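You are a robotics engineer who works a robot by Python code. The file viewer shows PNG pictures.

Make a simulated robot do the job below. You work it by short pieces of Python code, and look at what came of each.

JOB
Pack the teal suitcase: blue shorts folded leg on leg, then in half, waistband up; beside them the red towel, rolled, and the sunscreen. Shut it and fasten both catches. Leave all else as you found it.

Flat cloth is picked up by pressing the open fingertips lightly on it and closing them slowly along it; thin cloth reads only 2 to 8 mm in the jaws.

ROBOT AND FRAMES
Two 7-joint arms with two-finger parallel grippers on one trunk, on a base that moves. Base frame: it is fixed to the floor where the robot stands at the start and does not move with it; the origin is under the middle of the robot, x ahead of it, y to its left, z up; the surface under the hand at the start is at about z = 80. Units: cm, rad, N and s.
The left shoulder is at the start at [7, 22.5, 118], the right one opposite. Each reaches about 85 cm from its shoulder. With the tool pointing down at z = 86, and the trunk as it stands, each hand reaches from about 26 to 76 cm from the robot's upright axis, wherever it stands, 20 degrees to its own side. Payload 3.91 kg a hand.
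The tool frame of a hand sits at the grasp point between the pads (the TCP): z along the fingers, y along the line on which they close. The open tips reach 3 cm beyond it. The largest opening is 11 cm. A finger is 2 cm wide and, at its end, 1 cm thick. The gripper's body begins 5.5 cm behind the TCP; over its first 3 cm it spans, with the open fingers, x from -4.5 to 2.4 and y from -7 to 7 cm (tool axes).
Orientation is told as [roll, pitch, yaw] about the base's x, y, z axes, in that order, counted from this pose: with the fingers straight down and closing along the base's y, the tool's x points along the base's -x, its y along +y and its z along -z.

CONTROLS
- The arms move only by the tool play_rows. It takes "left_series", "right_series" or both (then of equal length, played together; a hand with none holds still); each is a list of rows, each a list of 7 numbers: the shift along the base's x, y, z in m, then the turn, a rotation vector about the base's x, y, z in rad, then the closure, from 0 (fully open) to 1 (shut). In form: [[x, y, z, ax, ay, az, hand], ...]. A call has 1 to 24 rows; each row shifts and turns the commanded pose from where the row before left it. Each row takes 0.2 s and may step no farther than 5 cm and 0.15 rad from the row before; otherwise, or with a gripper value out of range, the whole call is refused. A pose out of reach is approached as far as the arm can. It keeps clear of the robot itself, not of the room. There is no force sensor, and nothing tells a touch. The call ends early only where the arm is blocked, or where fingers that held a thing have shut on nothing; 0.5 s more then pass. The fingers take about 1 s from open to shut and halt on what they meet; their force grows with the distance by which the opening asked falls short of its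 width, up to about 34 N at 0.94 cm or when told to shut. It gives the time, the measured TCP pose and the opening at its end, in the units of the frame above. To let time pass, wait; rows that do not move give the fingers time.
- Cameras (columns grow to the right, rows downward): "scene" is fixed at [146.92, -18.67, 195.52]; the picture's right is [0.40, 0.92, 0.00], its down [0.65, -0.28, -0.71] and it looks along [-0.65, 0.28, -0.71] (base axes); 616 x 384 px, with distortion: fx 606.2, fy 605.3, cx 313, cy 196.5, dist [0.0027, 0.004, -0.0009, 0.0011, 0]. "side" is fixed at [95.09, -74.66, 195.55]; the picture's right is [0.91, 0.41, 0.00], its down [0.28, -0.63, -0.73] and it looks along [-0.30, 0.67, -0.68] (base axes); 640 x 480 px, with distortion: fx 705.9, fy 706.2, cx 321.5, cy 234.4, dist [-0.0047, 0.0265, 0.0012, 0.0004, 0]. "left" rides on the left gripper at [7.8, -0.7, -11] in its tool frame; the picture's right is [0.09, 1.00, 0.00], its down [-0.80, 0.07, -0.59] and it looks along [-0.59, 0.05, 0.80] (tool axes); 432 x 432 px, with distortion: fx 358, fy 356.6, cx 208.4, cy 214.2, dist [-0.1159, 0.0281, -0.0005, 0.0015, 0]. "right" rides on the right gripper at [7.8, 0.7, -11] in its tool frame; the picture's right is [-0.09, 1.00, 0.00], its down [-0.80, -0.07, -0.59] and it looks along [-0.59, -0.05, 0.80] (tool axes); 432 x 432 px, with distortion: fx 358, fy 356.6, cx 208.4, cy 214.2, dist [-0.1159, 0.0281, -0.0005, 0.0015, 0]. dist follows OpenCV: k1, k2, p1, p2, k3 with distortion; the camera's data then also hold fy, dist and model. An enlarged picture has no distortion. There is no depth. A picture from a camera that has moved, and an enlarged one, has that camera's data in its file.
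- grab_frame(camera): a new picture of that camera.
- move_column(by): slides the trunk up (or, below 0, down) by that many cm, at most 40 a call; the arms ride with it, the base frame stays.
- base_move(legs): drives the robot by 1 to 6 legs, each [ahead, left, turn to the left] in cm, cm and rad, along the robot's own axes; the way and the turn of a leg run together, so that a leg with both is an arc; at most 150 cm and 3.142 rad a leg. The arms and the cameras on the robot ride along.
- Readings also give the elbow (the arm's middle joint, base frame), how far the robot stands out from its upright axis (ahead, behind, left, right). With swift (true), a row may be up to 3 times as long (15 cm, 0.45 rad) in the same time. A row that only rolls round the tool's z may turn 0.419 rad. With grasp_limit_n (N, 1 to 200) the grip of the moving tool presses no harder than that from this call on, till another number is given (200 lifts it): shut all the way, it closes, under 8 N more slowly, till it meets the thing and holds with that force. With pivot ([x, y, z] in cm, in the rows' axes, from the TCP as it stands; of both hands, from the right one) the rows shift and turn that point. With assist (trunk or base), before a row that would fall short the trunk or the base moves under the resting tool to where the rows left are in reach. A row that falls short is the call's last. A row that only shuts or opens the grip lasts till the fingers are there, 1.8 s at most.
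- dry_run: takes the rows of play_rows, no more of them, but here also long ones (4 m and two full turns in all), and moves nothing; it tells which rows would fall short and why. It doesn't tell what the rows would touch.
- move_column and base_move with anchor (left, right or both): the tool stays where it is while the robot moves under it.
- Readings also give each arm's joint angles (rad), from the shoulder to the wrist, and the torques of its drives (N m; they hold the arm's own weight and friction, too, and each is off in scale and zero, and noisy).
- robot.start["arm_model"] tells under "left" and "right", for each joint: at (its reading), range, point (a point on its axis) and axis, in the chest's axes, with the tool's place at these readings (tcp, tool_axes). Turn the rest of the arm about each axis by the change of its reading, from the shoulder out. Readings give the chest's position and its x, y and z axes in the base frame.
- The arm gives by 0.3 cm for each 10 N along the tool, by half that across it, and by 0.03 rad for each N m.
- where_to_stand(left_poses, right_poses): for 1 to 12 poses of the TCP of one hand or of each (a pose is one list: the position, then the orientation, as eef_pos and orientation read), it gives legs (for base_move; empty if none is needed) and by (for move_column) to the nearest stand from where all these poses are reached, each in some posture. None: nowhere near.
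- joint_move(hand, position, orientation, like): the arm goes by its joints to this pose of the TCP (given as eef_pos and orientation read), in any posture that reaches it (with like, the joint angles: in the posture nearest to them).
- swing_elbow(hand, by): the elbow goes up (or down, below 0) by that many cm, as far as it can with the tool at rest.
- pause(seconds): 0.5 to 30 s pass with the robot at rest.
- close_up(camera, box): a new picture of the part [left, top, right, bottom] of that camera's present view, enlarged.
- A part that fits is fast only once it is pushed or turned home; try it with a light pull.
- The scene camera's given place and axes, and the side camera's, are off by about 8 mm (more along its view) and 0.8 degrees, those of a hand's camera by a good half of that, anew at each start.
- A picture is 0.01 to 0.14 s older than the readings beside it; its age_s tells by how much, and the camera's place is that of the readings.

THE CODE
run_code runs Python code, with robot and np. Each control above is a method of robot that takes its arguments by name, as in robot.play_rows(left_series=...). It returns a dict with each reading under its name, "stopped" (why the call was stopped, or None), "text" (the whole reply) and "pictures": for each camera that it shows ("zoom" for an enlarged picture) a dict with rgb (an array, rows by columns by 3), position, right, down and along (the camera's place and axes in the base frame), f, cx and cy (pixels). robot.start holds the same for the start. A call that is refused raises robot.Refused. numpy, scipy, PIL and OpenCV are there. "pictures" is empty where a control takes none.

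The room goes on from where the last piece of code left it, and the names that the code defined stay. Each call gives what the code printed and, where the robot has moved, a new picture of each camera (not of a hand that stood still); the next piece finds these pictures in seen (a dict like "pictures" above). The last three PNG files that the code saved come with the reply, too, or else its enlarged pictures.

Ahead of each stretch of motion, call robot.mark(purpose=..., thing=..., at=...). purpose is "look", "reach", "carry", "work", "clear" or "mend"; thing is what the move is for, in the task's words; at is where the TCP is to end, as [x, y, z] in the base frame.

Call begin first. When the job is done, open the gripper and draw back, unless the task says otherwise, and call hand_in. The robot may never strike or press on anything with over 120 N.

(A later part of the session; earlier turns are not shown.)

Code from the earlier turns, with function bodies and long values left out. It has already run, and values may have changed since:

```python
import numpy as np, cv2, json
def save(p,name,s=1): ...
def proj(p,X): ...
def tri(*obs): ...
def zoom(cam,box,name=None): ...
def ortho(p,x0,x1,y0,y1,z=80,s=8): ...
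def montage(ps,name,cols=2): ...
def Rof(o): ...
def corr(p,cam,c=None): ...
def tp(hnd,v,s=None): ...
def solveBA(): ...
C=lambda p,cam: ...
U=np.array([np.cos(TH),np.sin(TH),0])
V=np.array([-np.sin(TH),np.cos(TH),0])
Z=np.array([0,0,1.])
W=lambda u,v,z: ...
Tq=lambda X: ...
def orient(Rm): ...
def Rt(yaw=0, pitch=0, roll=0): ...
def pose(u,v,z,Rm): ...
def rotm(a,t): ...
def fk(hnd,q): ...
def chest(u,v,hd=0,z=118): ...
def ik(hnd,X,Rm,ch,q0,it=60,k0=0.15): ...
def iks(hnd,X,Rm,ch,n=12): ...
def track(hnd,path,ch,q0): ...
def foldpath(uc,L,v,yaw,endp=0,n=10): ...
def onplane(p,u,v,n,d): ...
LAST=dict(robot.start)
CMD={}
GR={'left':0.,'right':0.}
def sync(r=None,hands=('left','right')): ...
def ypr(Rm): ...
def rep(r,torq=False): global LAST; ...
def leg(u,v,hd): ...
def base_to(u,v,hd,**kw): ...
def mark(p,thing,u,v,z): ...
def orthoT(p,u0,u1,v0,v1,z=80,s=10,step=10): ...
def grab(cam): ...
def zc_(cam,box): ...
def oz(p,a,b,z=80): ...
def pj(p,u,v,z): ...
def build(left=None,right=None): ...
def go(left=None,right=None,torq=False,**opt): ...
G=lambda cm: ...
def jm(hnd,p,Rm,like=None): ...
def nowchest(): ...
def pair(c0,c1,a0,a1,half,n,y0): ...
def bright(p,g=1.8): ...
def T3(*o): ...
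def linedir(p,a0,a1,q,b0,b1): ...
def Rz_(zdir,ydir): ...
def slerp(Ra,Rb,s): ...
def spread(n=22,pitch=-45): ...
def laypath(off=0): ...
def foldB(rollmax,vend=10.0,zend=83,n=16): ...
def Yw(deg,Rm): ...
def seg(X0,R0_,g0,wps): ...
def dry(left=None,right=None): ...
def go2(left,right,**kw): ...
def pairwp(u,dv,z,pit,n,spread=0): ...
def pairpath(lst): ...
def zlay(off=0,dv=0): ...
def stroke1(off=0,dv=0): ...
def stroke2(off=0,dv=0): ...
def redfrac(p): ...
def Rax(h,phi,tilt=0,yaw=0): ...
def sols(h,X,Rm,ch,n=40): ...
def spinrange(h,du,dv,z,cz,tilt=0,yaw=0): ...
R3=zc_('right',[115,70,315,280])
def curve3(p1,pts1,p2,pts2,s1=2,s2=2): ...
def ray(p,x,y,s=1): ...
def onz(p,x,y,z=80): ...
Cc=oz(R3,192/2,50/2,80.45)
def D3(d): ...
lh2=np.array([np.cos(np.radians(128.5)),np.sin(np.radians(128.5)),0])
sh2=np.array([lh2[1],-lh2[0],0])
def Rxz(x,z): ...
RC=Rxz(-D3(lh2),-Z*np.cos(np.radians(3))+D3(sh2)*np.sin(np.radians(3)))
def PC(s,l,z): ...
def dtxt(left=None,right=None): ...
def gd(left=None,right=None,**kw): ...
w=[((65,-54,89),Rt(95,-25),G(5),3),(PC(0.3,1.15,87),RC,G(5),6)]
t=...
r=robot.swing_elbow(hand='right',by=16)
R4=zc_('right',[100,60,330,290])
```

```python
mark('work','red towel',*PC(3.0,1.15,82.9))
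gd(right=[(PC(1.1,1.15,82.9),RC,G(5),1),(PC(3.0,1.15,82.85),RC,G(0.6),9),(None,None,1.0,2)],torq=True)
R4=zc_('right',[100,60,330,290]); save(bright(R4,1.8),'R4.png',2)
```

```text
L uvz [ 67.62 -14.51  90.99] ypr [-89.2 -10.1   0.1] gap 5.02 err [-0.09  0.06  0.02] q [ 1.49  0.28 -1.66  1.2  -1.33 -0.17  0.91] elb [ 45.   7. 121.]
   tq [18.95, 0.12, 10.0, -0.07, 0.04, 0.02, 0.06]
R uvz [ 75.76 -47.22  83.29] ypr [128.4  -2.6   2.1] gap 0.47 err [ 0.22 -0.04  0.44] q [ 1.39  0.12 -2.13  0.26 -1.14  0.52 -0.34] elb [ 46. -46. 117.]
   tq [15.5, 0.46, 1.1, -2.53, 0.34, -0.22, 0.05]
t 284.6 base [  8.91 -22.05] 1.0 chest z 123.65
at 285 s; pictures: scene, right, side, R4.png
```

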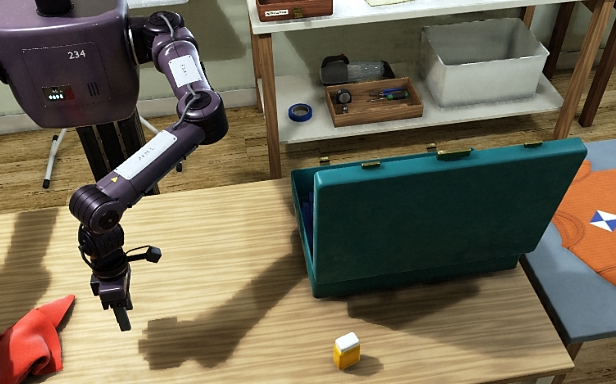

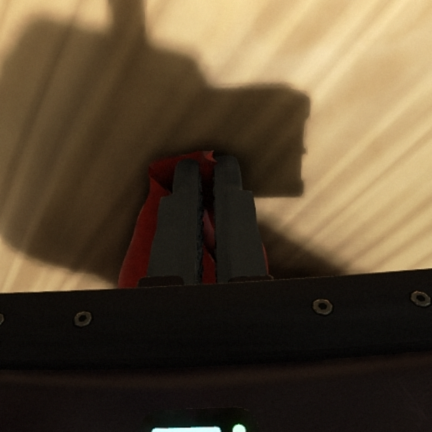

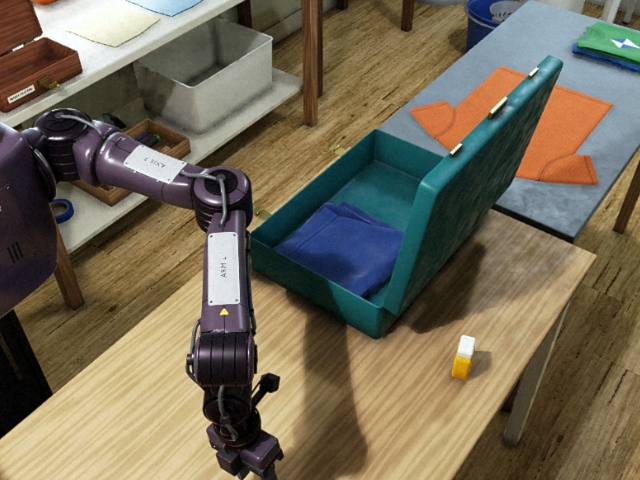

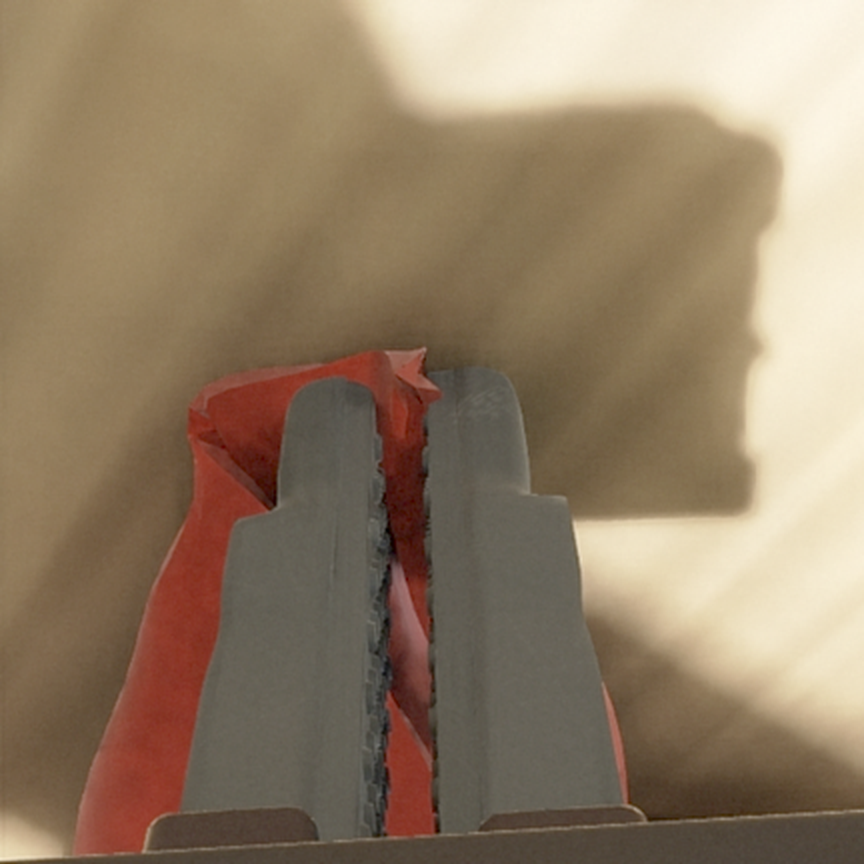

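```python
mark('work','red towel',68,-45,102)
gd(right=[((75,-47.5,87),RC,1,2),((68,-45,102),Rax('right',62,70),1,6)],torq=True)
R4=zc_('right',[100,60,330,290]); save(bright(R4,1.5),'R4.png',2)
```

```text
L uvz [ 67.7  -14.59  90.99] ypr [-89.2 -10.    0.1] gap 5.02 err [-0.01 -0.02  0.02] q [ 1.49  0.28 -1.66  1.21 -1.33 -0.18  0.91] elb [ 45.   7. 121.]
   tq [17.83, -0.35, 11.09, -0.19, 0.18, -0.03, -0.06]
R uvz [ 67.79 -45.07 102.02] ypr [-152.3    0.2   19.8] gap 0.43 err [-0.21 -0.07  0.02] q [ 1.92  0.72 -2.04  1.31 -1.19  0.59 -1.39] elb [ 39. -63. 131.]
   tq [17.3, -2.37, 7.71, -2.24, 0.39, 0.5, -0.13]
t 287.5 base [  8.91 -22.05] 1.0 chest z 123.65
at 288 s; pictures: scene, right, side, R4.png
```

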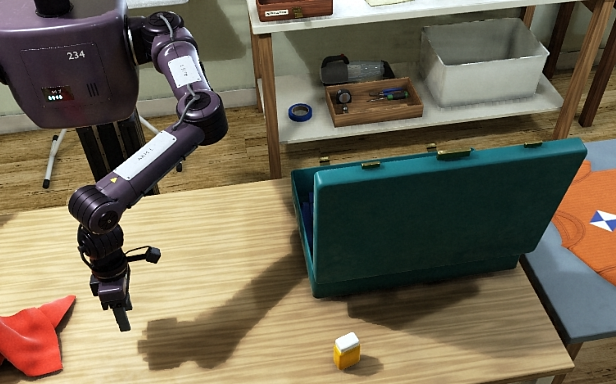

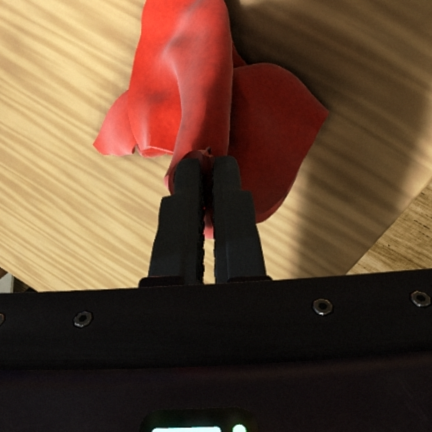

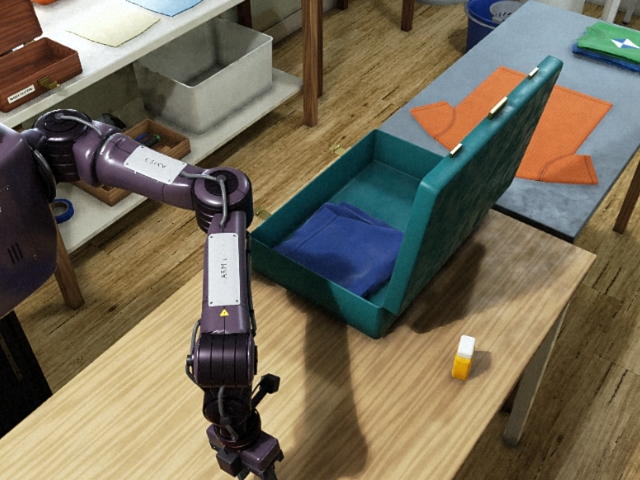

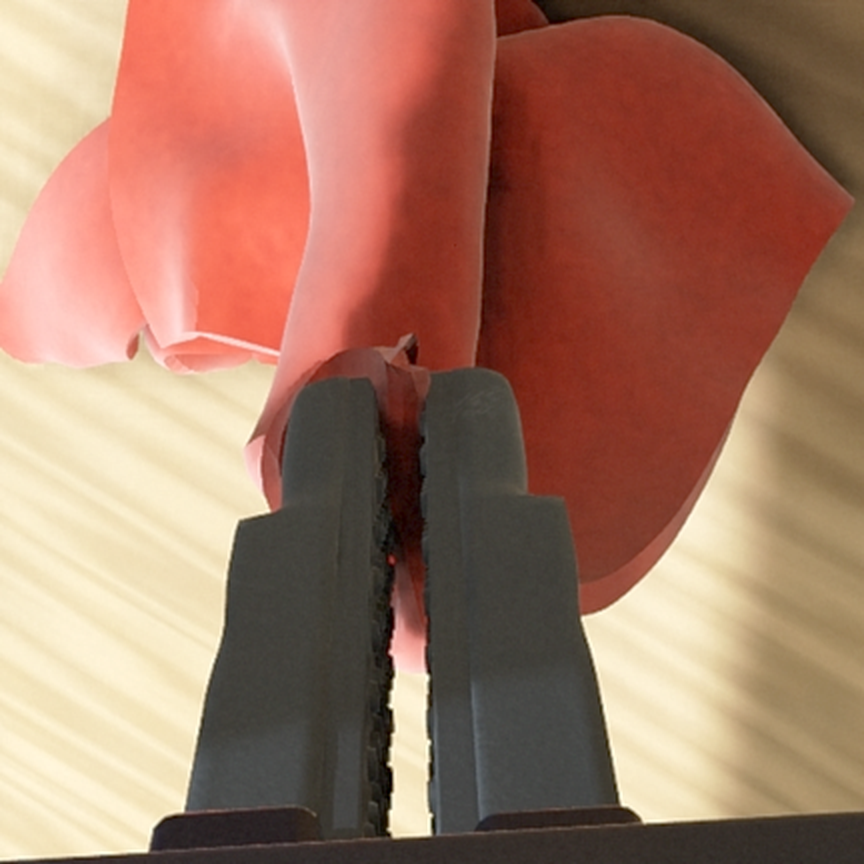

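```python
wr=[((62,-38,120),Rax('right',30,50),1,7),((56,-30,134),Rax('right',0,25),1,7),(None,None,1,4)]
wl=[((62,-5,99),Rax('left',110,60),G(5),7),((52,2,104),Rax('left',40,25),G(5),7),((50,2,105),Rax('left',0,5),G(5),4)]
print(dtxt(wl,wr))
```

```text
every row is in reach
at 288 s; pictures: scene, side
```

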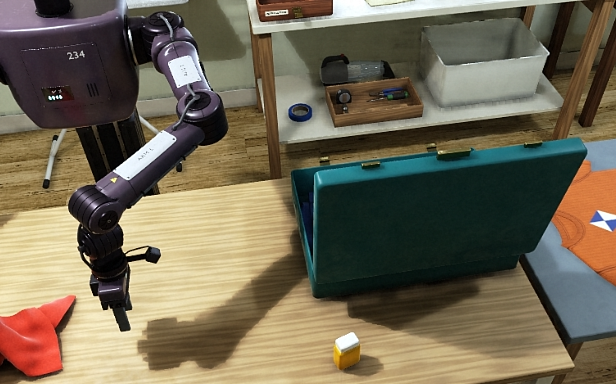

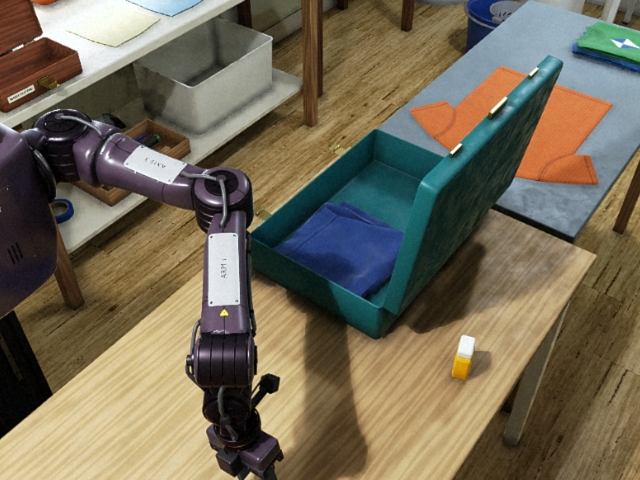

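```python
wl=[((62,-7,99),Rax('left',110,60),G(5),7),((52,-2,105),Rax('left',40,25),G(5),7),((50,-2,107),Rax('left',0,5),G(5),4)]
mark('work','red towel',56,-30,134)
gd(wl,wr)
Lh=zc_('left',[0,0,432,432]); save(Lh,'L.png',2)
```

```text
L uvz [ 49.96  -1.99 107.  ] ypr [ 89.8  -0.  -84.9] gap 5.02 err [-0.04  0.01  0.  ] q [ 1.27  1.5  -1.64  1.95 -0.18  1.1  -2.12] elb [ 19.  30. 122.]
R uvz [ 55.79 -30.09 133.89] ypr [-90.3  -0.   65.1] gap 0.43 err [-0.21 -0.09 -0.11] q [ 2.04  1.06 -1.47  1.8  -0.74  0.92 -1.58] elb [ 31. -70. 131.]
t 294.8 base [  8.91 -22.05] 1.0 chest z 123.67
at 295 s; pictures: scene, right, left, side, L.png
```

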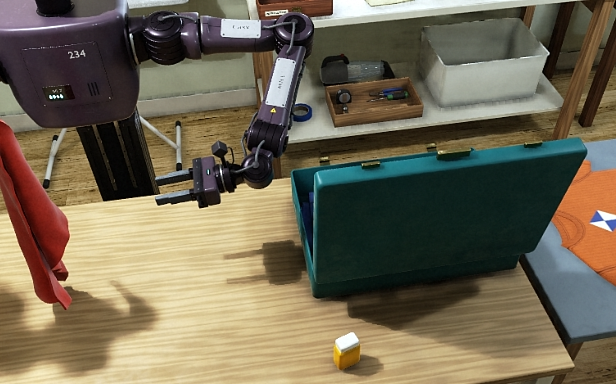

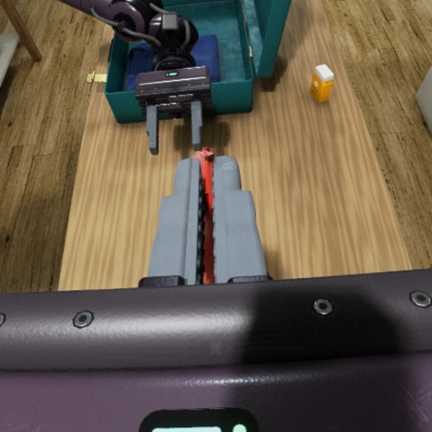

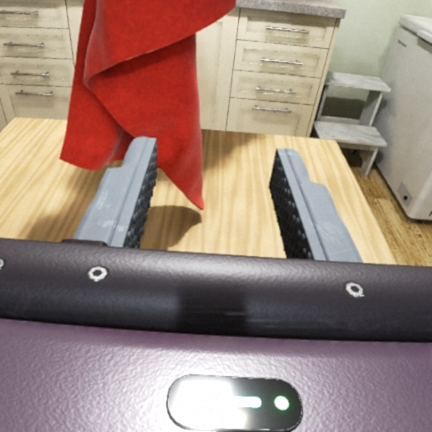

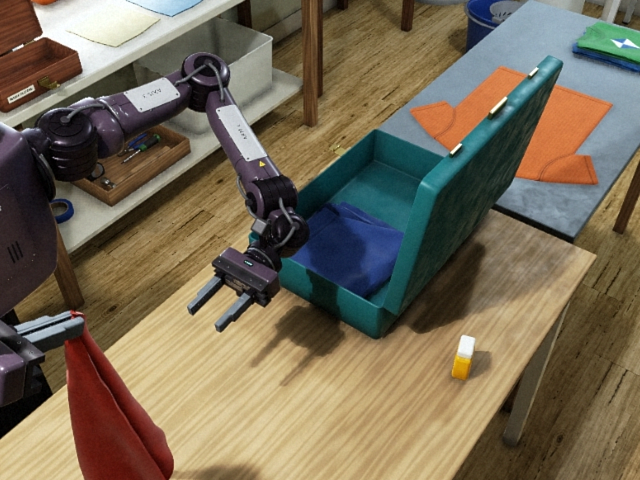

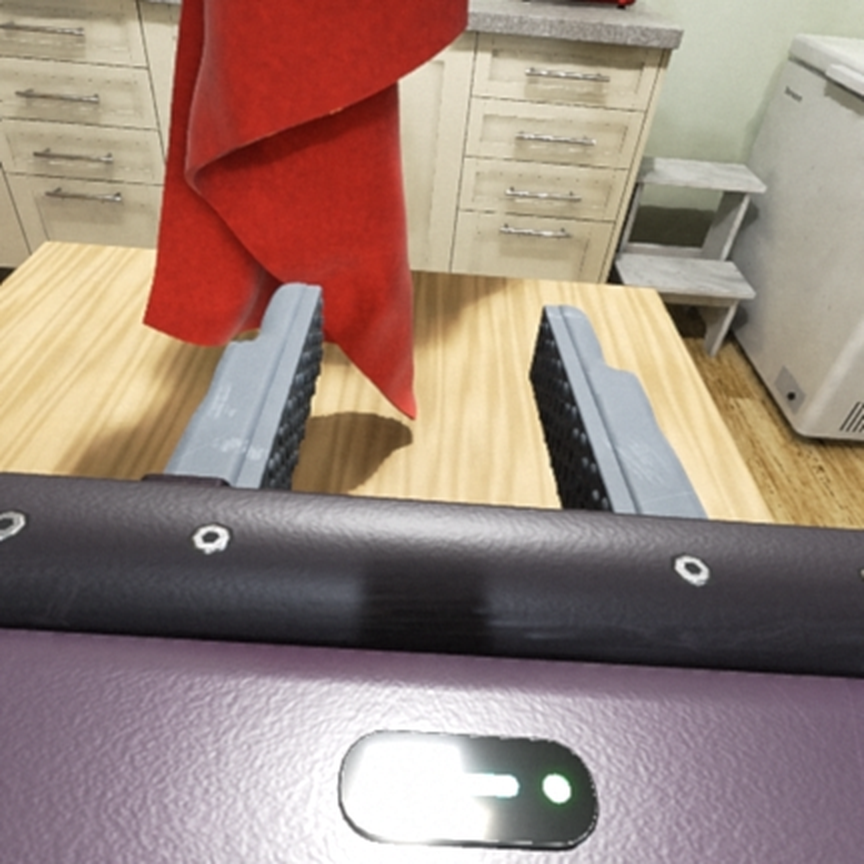

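```python
a=zc_('scene',[0,100,200,330]); save(bright(a,1.3),'a.png',2)
b=zc_('side',[0,290,250,480]); save(bright(b,1.3),'b.png',2)
c=zc_('left',[120,0,300,120]); save(bright(c,1.3),'c.png',2)
```

```text
at 299 s; pictures: a.png, b.png, c.png
```

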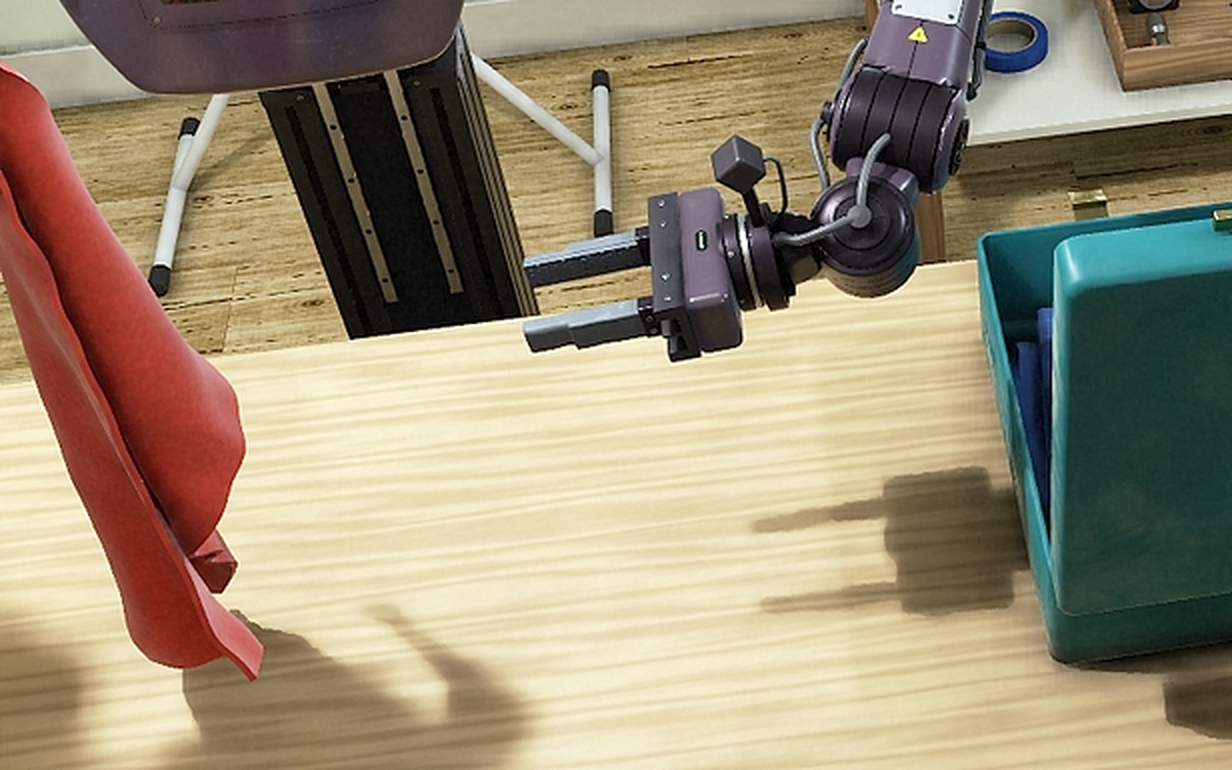

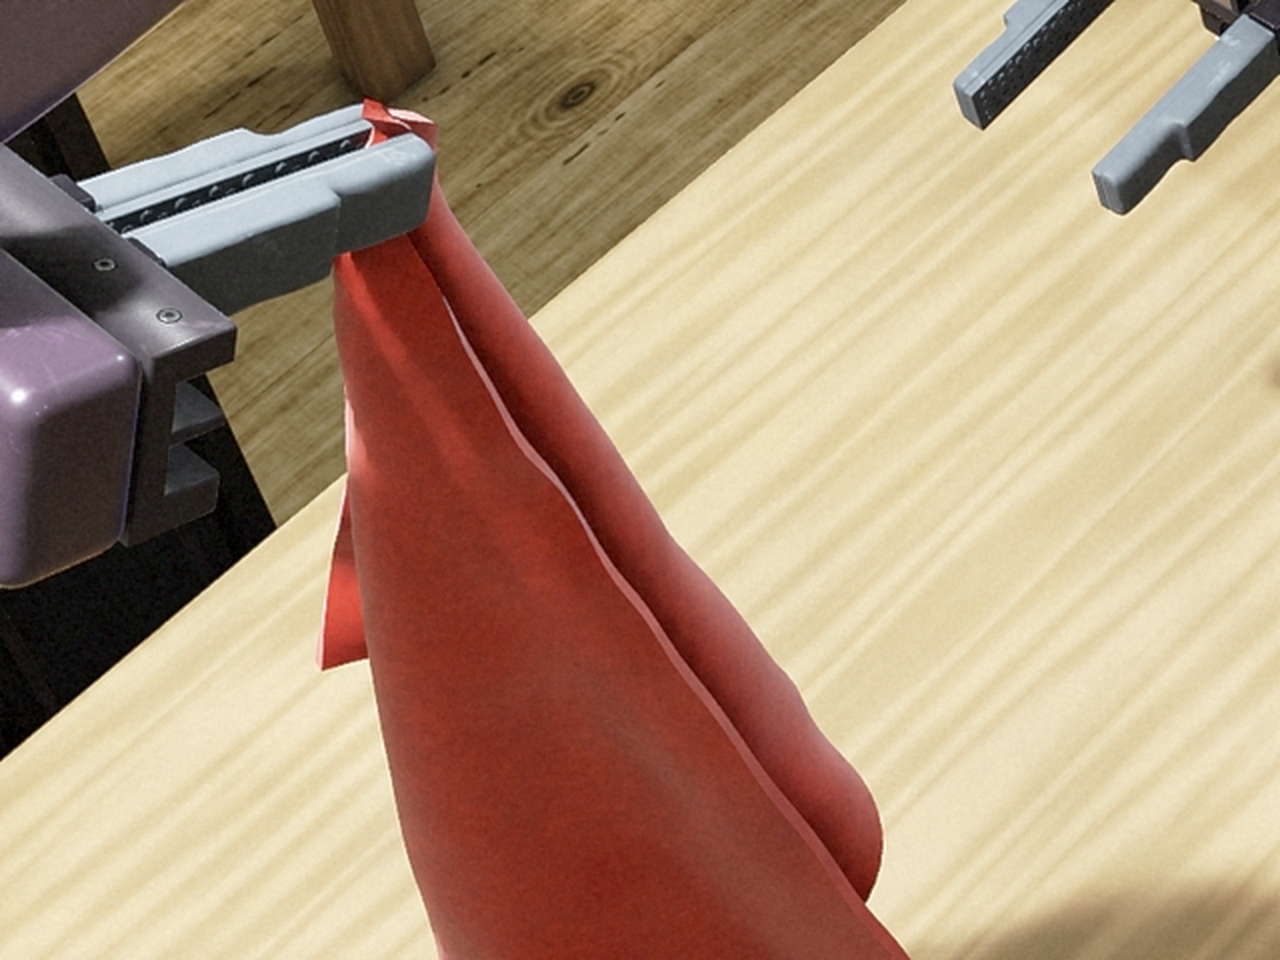

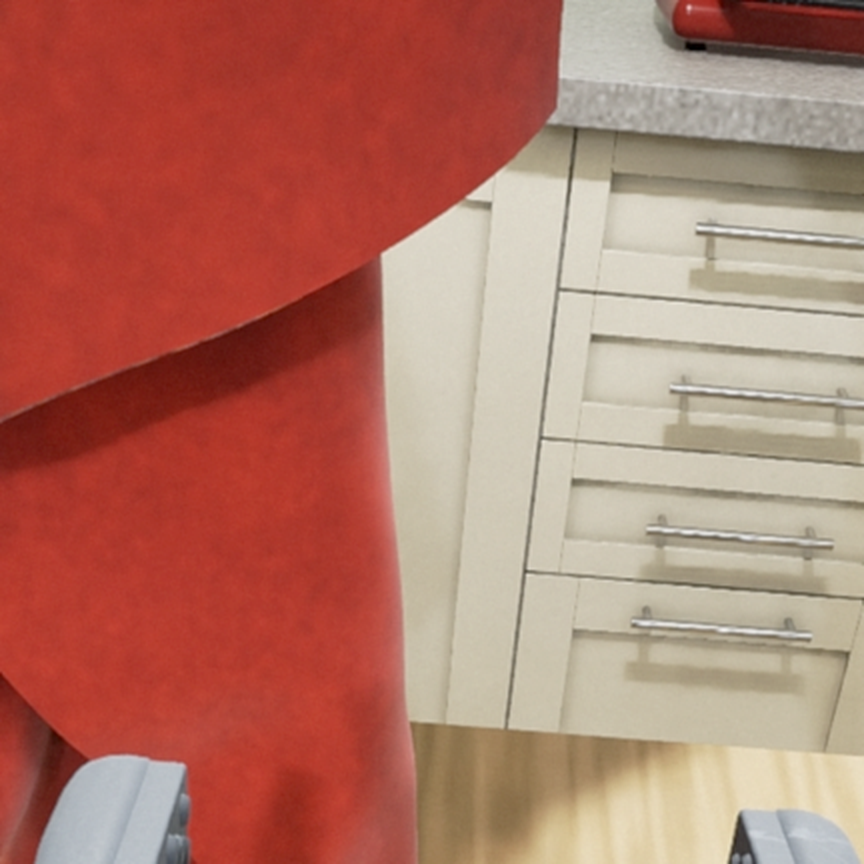

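```python
Lh=zc_('left',[0,0,432,432])
print('A',T3((b,322,668,2),(c,556,112,2)))
print('D',T3((a,255,680,2),(Lh,145,323,2)))
print('B',T3((a,222,590,2),(Lh,415,418,2)))
print('fold',T3((a,244,440,2),(Lh,186,178,2)))
o,d=ray(b,161,334)
for z in (112,110,108,106,104): print(np.round(Tq(o+d*(z-o[2])/d[2]),1), np.round(np.array(pj(c,*Tq(o+d*(z-o[2])/d[2])))*2))
save(Lh,'L.png',2)
```

```text
A (array([ 48.16, -31.05, 108.66]), [0.06, 0.06])
D (array([ 65.69, -24.2 ,  93.07]), [0.34, 0.34])
B (array([ 48.82, -31.02,  81.89]), [0.12, 0.12])
fold (array([ 59.35, -20.7 , 105.2 ]), [1.76, 1.76])
[ 50.6 -31.9 112. ] [ 453. -101.]
[ 49.2 -31.4 110. ] [512.  30.]
[ 47.8 -30.9 108. ] [569. 153.]
[ 46.4 -30.4 106. ] [621. 270.]
[ 45.  -29.9 104. ] [671. 379.]
at 301 s; pictures: L.png
```

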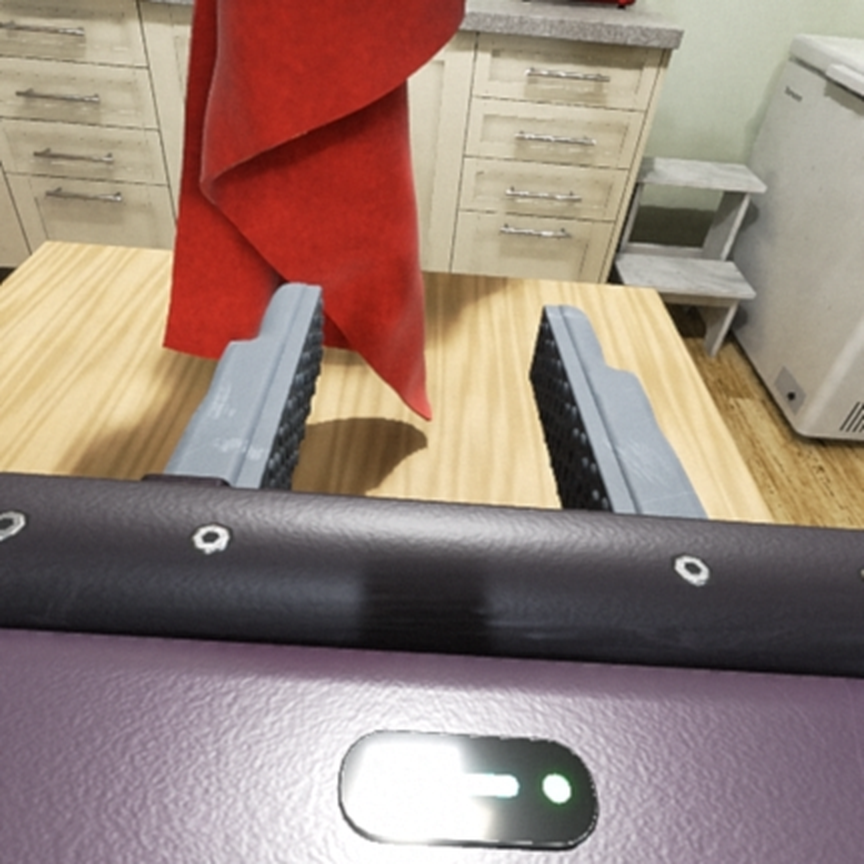

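```python
def Rup(az,el,side):
    z=D3([np.cos(np.radians(el))*np.cos(np.radians(az)),np.cos(np.radians(el))*np.sin(np.radians(az)),np.sin(np.radians(el))])
    x=np.cross(z,Z)*side   # side=+1: camera on the right of the pointing direction
    return Rxz(x,z)
ch=nowchest()
for pos in [(50,-22,110),(58,-15,110)]:
  for az in (-90,-60,-30,0):
    for el in (40,55):
        o=sols('left',W(*pos),Rup(az,el,1),ch,14)
        o.sort(key=lambda t:t[0][6])
        print(pos,az,el,len(o),[np.round(q,2).tolist() for q,P in (o[:1]+o[-1:])])
```

```text
(50, -22, 110) -90 40 4 [[0.1, -0.04, 0.0, 1.65, -1.45, 0.65, 1.8], [0.66, 0.76, -1.38, 1.79, 0.63, 0.96, 2.86]]
(50, -22, 110) -90 55 2 [[0.11, 0.18, -0.35, 1.62, -0.93, 1.1, 1.93], [0.4, 0.53, -1.11, 1.67, 0.62, 1.16, 2.87]]
(50, -22, 110) -60 40 1 [[-0.21, 0.19, -0.29, 2.0, -0.57, 0.63, 1.82], [-0.21, 0.19, -0.29, 2.0, -0.57, 0.63, 1.82]]
(50, -22, 110) -60 55 2 [[-0.16, -0.01, -0.23, 1.79, -0.82, 0.88, 1.61], [0.72, 0.55, -1.72, 1.7, 1.35, 0.66, 2.69]]
(50, -22, 110) -30 40 3 [[-0.52, -0.32, -0.18, 2.05, -0.74, 0.48, 1.21], [0.72, 0.56, -1.84, 1.96, 1.42, 0.21, 2.04]]
(50, -22, 110) -30 55 1 [[-0.35, -0.18, -0.27, 1.86, -0.63, 0.84, 1.2], [-0.35, -0.18, -0.27, 1.86, -0.63, 0.84, 1.2]]
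(50, -22, 110) 0 40 1 [[-0.57, -0.29, -0.52, 1.99, -0.13, 0.74, 0.91], [-0.57, -0.29, -0.52, 1.99, -0.13, 0.74, 0.91]]
(50, -22, 110) 0 55 3 [[-0.42, -0.3, -0.39, 1.81, -0.39, 0.99, 0.81], [-0.38, -0.2, -0.5, 1.82, -0.12, 1.0, 0.95]]
(58, -15, 110) -90 40 5 [[0.8, 0.7, -1.44, 1.44, 1.05, 1.07, -2.91], [0.48, 0.68, -0.86, 1.56, 0.17, 1.2, 2.8]]
(58, -15, 110) -90 55 7 [[0.53, 0.46, -1.07, 1.33, 1.06, 1.26, -2.82], [0.38, 0.46, -0.76, 1.45, 0.34, 1.33, 2.93]]
(58, -15, 110) -60 40 3 [[0.07, -0.2, 0.29, 1.68, -1.31, 0.46, 1.66], [0.86, 0.82, -1.68, 1.72, 1.13, 0.56, 2.86]]
(58, -15, 110) -60 55 1 [[0.1, -0.11, 0.12, 1.53, -1.18, 0.83, 1.56], [0.1, -0.11, 0.12, 1.53, -1.18, 0.83, 1.56]]
(58, -15, 110) -30 40 5 [[0.15, 0.6, -0.89, 1.93, 0.69, 0.47, 2.09], [0.87, 0.7, -1.83, 1.82, 1.41, 0.15, 2.37]]
(58, -15, 110) -30 55 4 [[-0.1, -0.27, 0.07, 1.7, -0.86, 0.78, 1.28], [0.62, 0.54, -1.5, 1.59, 1.42, 0.5, 2.47]]
(58, -15, 110) 0 40 7 [[-0.34, -0.3, -0.27, 1.93, -0.14, 0.61, 1.11], [0.47, 0.44, -1.4, 1.78, 1.44, 0.18, 1.81]]
(58, -15, 110) 0 55 1 [[-0.16, -0.12, -0.37, 1.74, 0.08, 0.93, 1.27], [-0.16, -0.12, -0.37, 1.74, 0.08, 0.93, 1.27]]
at 301 s; pictures: none, as the robot has not moved
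```

```python
b=zc_('side',[30,340,160,450]); c=zc_('left',[90,0,270,130]); save(bright(b,1.3),'b.png',2); save(bright(c,1.3),'c.png',2)
```

```text
at 303 s; pictures: b.png, c.png
```

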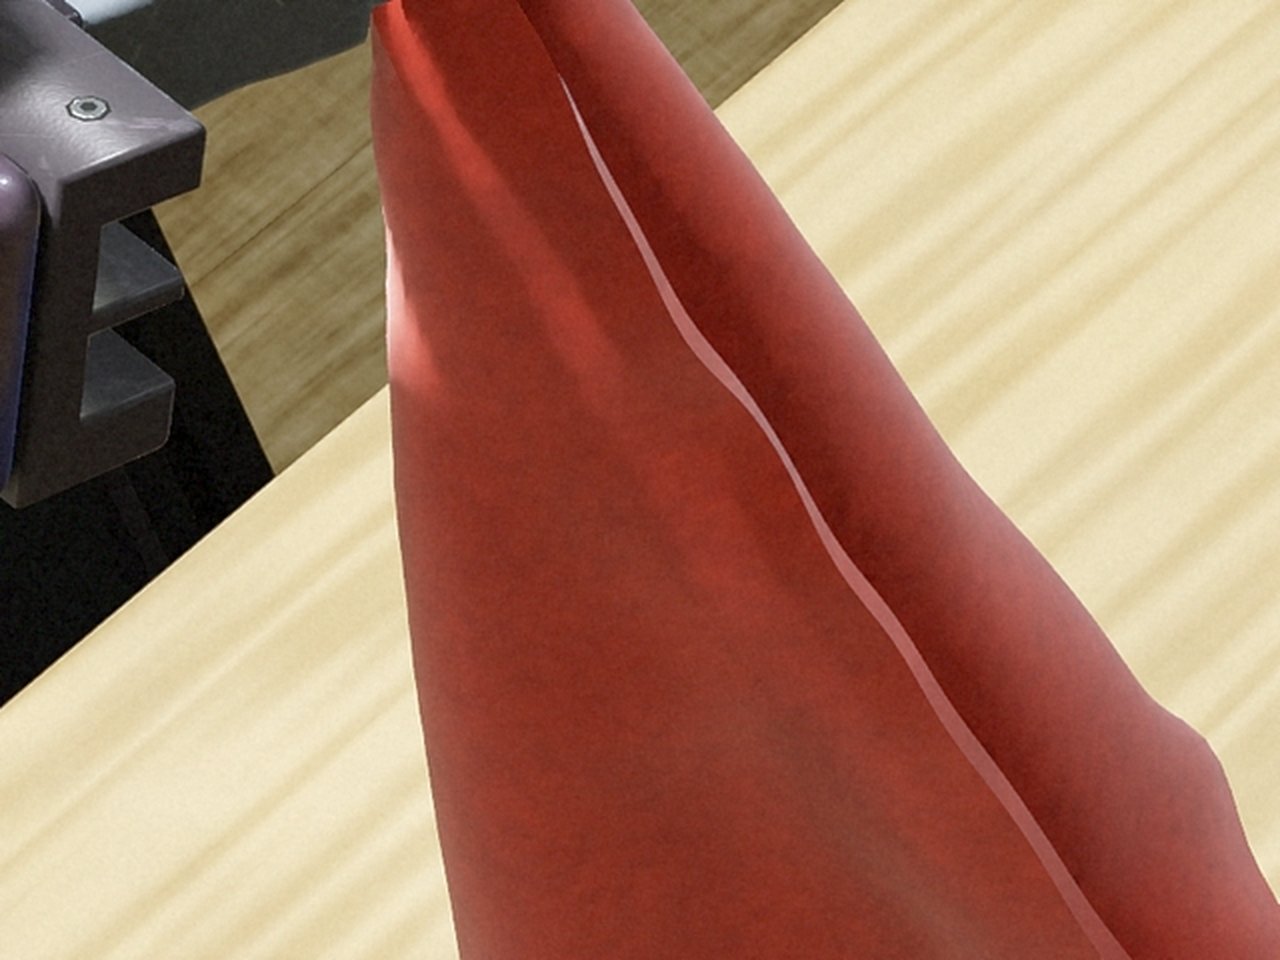

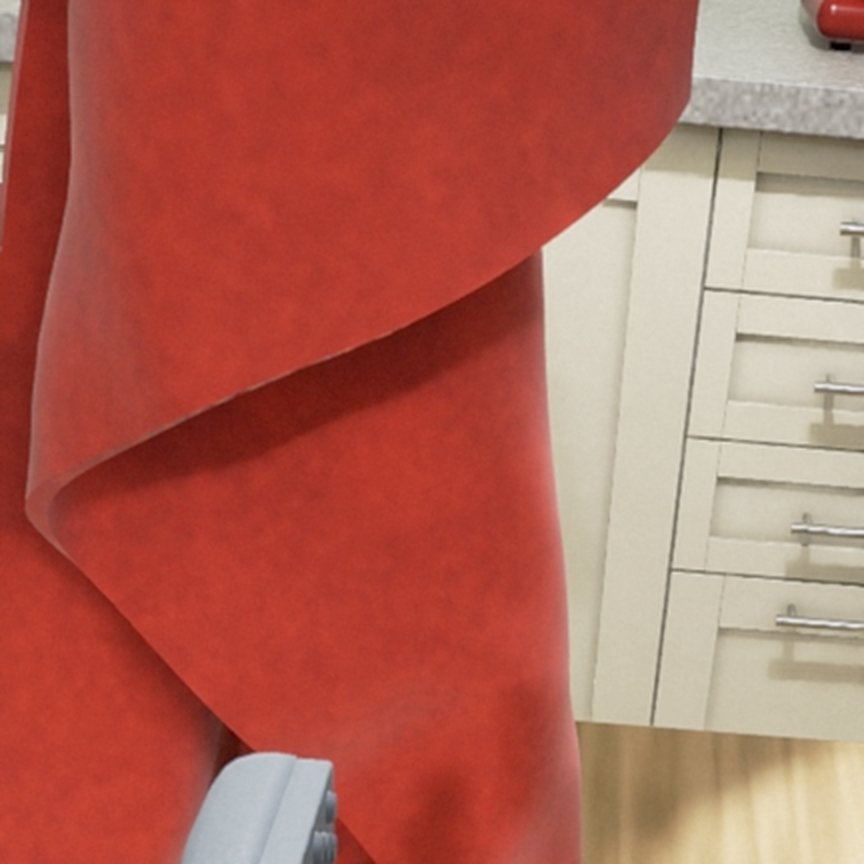

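```python
print(CMD,GR); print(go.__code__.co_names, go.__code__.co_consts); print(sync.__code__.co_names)
from scipy.spatial.transform import Rotation as Rot
def mkrows(h,poses):
    p0,R0=CMD[h][0],CMD[h][1]; out=[]
    for p,R_,g in poses:
        X=W(*p); rv=Rot.from_matrix(R_@R0.T).as_rotvec()
        out.append([*((X-p0)/100),*rv,float(g)]); p0,R0=X,R_
    return [[float(x) for x in r_] for r_ in out]
```

```text
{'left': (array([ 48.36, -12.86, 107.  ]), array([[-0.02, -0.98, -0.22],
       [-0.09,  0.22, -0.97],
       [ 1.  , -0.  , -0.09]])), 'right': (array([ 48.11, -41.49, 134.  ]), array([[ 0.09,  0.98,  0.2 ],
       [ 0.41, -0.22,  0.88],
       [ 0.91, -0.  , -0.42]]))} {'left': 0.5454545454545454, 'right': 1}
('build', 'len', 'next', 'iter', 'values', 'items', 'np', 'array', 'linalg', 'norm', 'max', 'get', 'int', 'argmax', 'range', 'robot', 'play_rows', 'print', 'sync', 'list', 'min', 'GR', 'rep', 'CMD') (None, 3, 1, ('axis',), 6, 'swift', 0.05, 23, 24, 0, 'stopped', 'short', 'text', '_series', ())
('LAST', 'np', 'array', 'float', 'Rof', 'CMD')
at 303 s; pictures: none, as the robot has not moved
```

```python
def play(L=None,R=None,test=False,torq=False,**opt):
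    ser={h:mkrows(h,p) for h,p in (('left',L),('right',R)) if p is not None}
    n=len(next(iter(ser.values())))
    for h,s in ser.items():
        s_=np.array(s); print(h,n,'rows; max step %.1f cm %.3f rad'%(np.linalg.norm(s_[:,:3],axis=1).max()*100,np.linalg.norm(s_[:,3:6],axis=1).max()))
    if n<=24:
        t=robot.dry_run(**{h+'_series':s for h,s in ser.items()})['text']
    else:
        idx=np.unique(np.linspace(0,n-1,24).round().astype(int))
        t=robot.dry_run(**{h+'_series':mkrows(h,[p[i] for i in idx]) for h,p in (('left',L),('right',R)) if p is not None})['text']
    if test or 'fall short' in t:
        print(t[:700])
        if not test: raise RuntimeError('would fall short; nothing moved')
        return
    k=int(np.ceil(n/24)); m=int(np.ceil(n/k))
    for i in range(0,n,m):
        r=robot.play_rows(**{h+'_series':s[i:i+m] for h,s in ser.items()},**opt)
        if r['stopped'] or 'out of reach' in r['text']:
            print('STOP',r['stopped'],[l for l in r['text'].split('\n') if 'reach' in l]); sync(r); rep(r,torq); return r
    LAST.update(r)
    for h,p in (('left',L),('right',R)):
        if p is not None: CMD[h]=(W(*p[-1][0]),p[-1][1]); GR[h]=p[-1][2]
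    rep(r,torq); return r
def sm(t): return t*t*(3-2*t)
def ease(n,a=0.5): t=np.arange(1,n+1)/n; return (1-a)*t+a*sm(t)
def lerp(a,b,t): return np.array(a,float)*(1-t)+np.array(b,float)*t
# right: towel turned by -45 deg, higher
tipsR=np.array([63,-19.,141])
Rr=Rax('right',0,10,-45); pR=tipsR-2.8*np.array([Rr[:,2]@U,Rr[:,2]@V,Rr[2,2]])
Aest=tipsR+np.array([-7.4,3.9,-24.1]); Rl=Rax('left',270,-47,45); zl=np.array([Rl[:,2]@U,Rl[:,2]@V,Rl[2,2]])
pL=Aest-11*zl; print(pR,Aest,pL,pL-20.5*zl)
n=18; ts=ease(n,0.6)
Rp=[(lerp((56,-30,134),pR,t),Rax('right',0,25-15*t,-45*t),1) for t in ease(n,1)]
Lp=[(lerp((50,-2,107),pL,t),Rax('left',270*t,5-52*t,45*t),G(5.5)) for t in ts]
play(Lp,Rp,test=True)
```

```text
[ 61.05 -20.95 141.49] [ 55.6 -15.1 116.9] [ 50.3   -9.8  108.86] [40.41  0.09 93.86]
left 18 rows; max step 0.6 cm 0.332 rad
right 18 rows; max step 1.1 cm 0.069 rad
every row is in reach
at 303 s; pictures: scene, side
```

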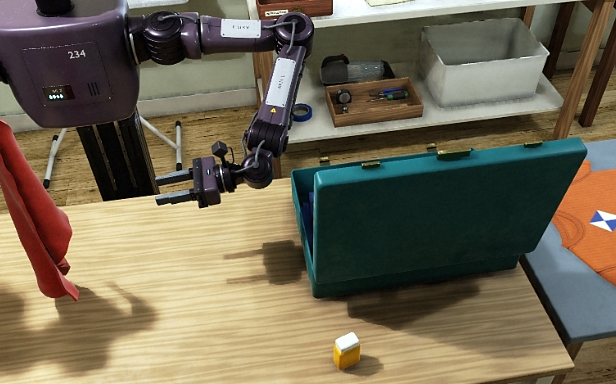

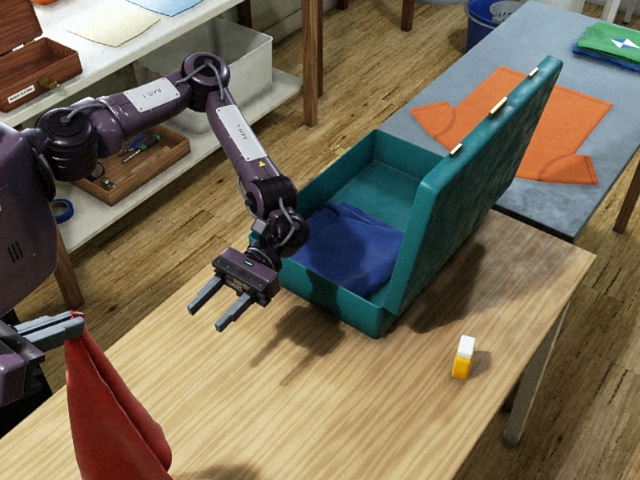

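```python
mark('reach','red towel',*pL)
r=play(Lp,Rp,swift=True)
c=zc_('left',[0,0,432,432]); save(c,'c.png',2)
```

```text
left 18 rows; max step 0.6 cm 0.332 rad
right 18 rows; max step 1.1 cm 0.069 rad
L uvz [ 50.26  -9.73 108.84] ypr [ -36.2  -28.9 -146.6] gap 5.52 err [-0.03  0.07 -0.02] q [ 0.39  0.94 -1.4   1.96  1.21  0.69  2.55] elb [ 23.  23. 106.]
R uvz [ 60.82 -21.02 141.42] ypr [-100.2  -44.2   75.8] gap 0.43 err [-0.23 -0.07 -0.07] q [ 2.15  0.83 -1.4   1.98 -0.74 -0.14 -0.93] elb [ 35. -65. 136.]
t 306.7 base [  8.91 -22.05] 1.0 chest z 123.63
at 307 s; pictures: scene, right, left, side, c.png
```

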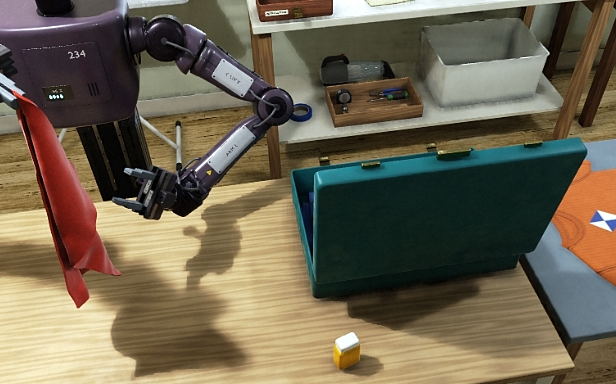

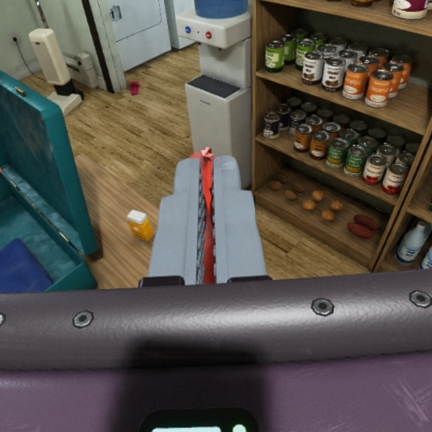

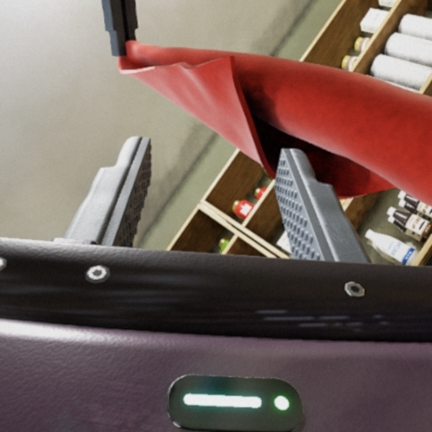

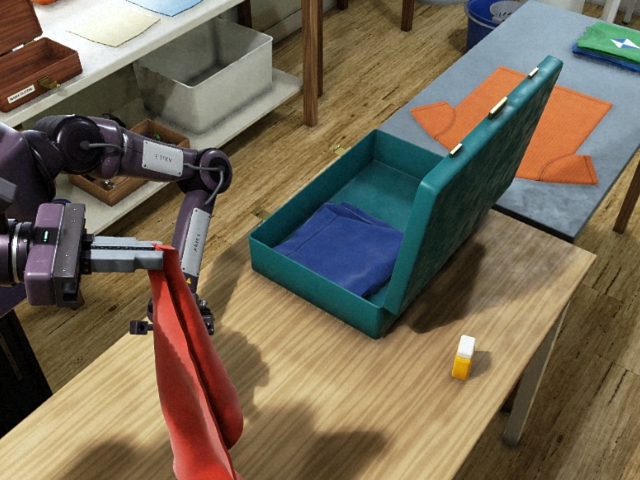

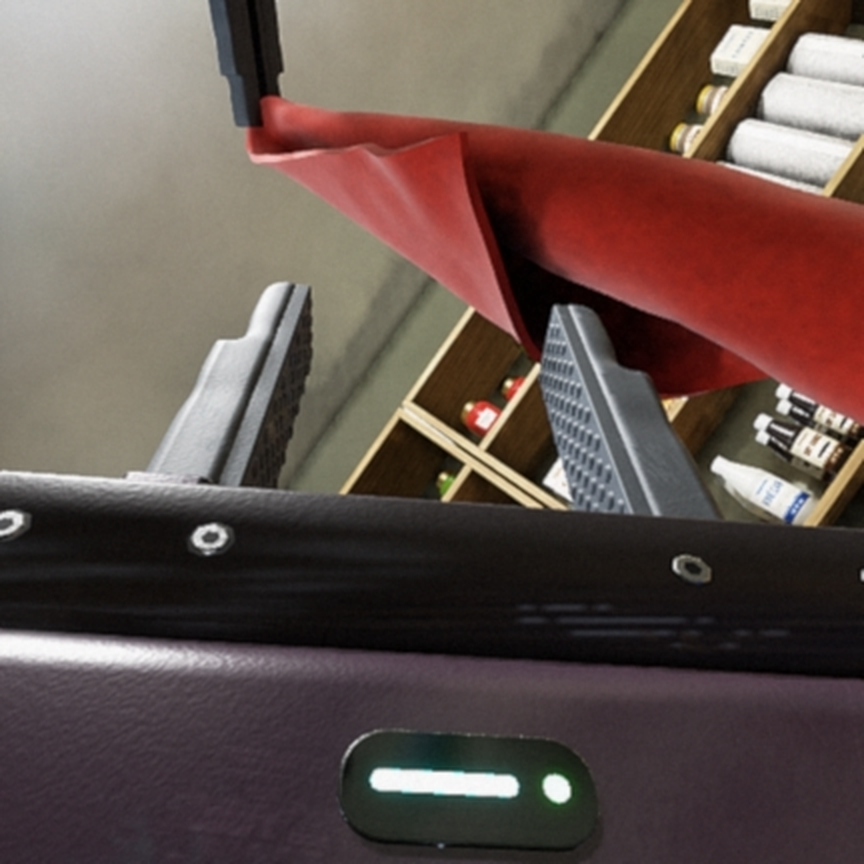

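```python
r=robot.pause(seconds=5)
import time
ps=[]
for i in range(4):
    ps.append(zc_('left',[100,20,330,220])); time.sleep(0.15)
montage(ps,'m.png',2)
c=ps[-1]; save(c,'c.png',2)
a=zc_('scene',[0,90,200,320]); save(bright(a,1.3),'a.png',2)
```

```text
at 313 s; pictures: scene, side, m.png, c.png, a.png
```

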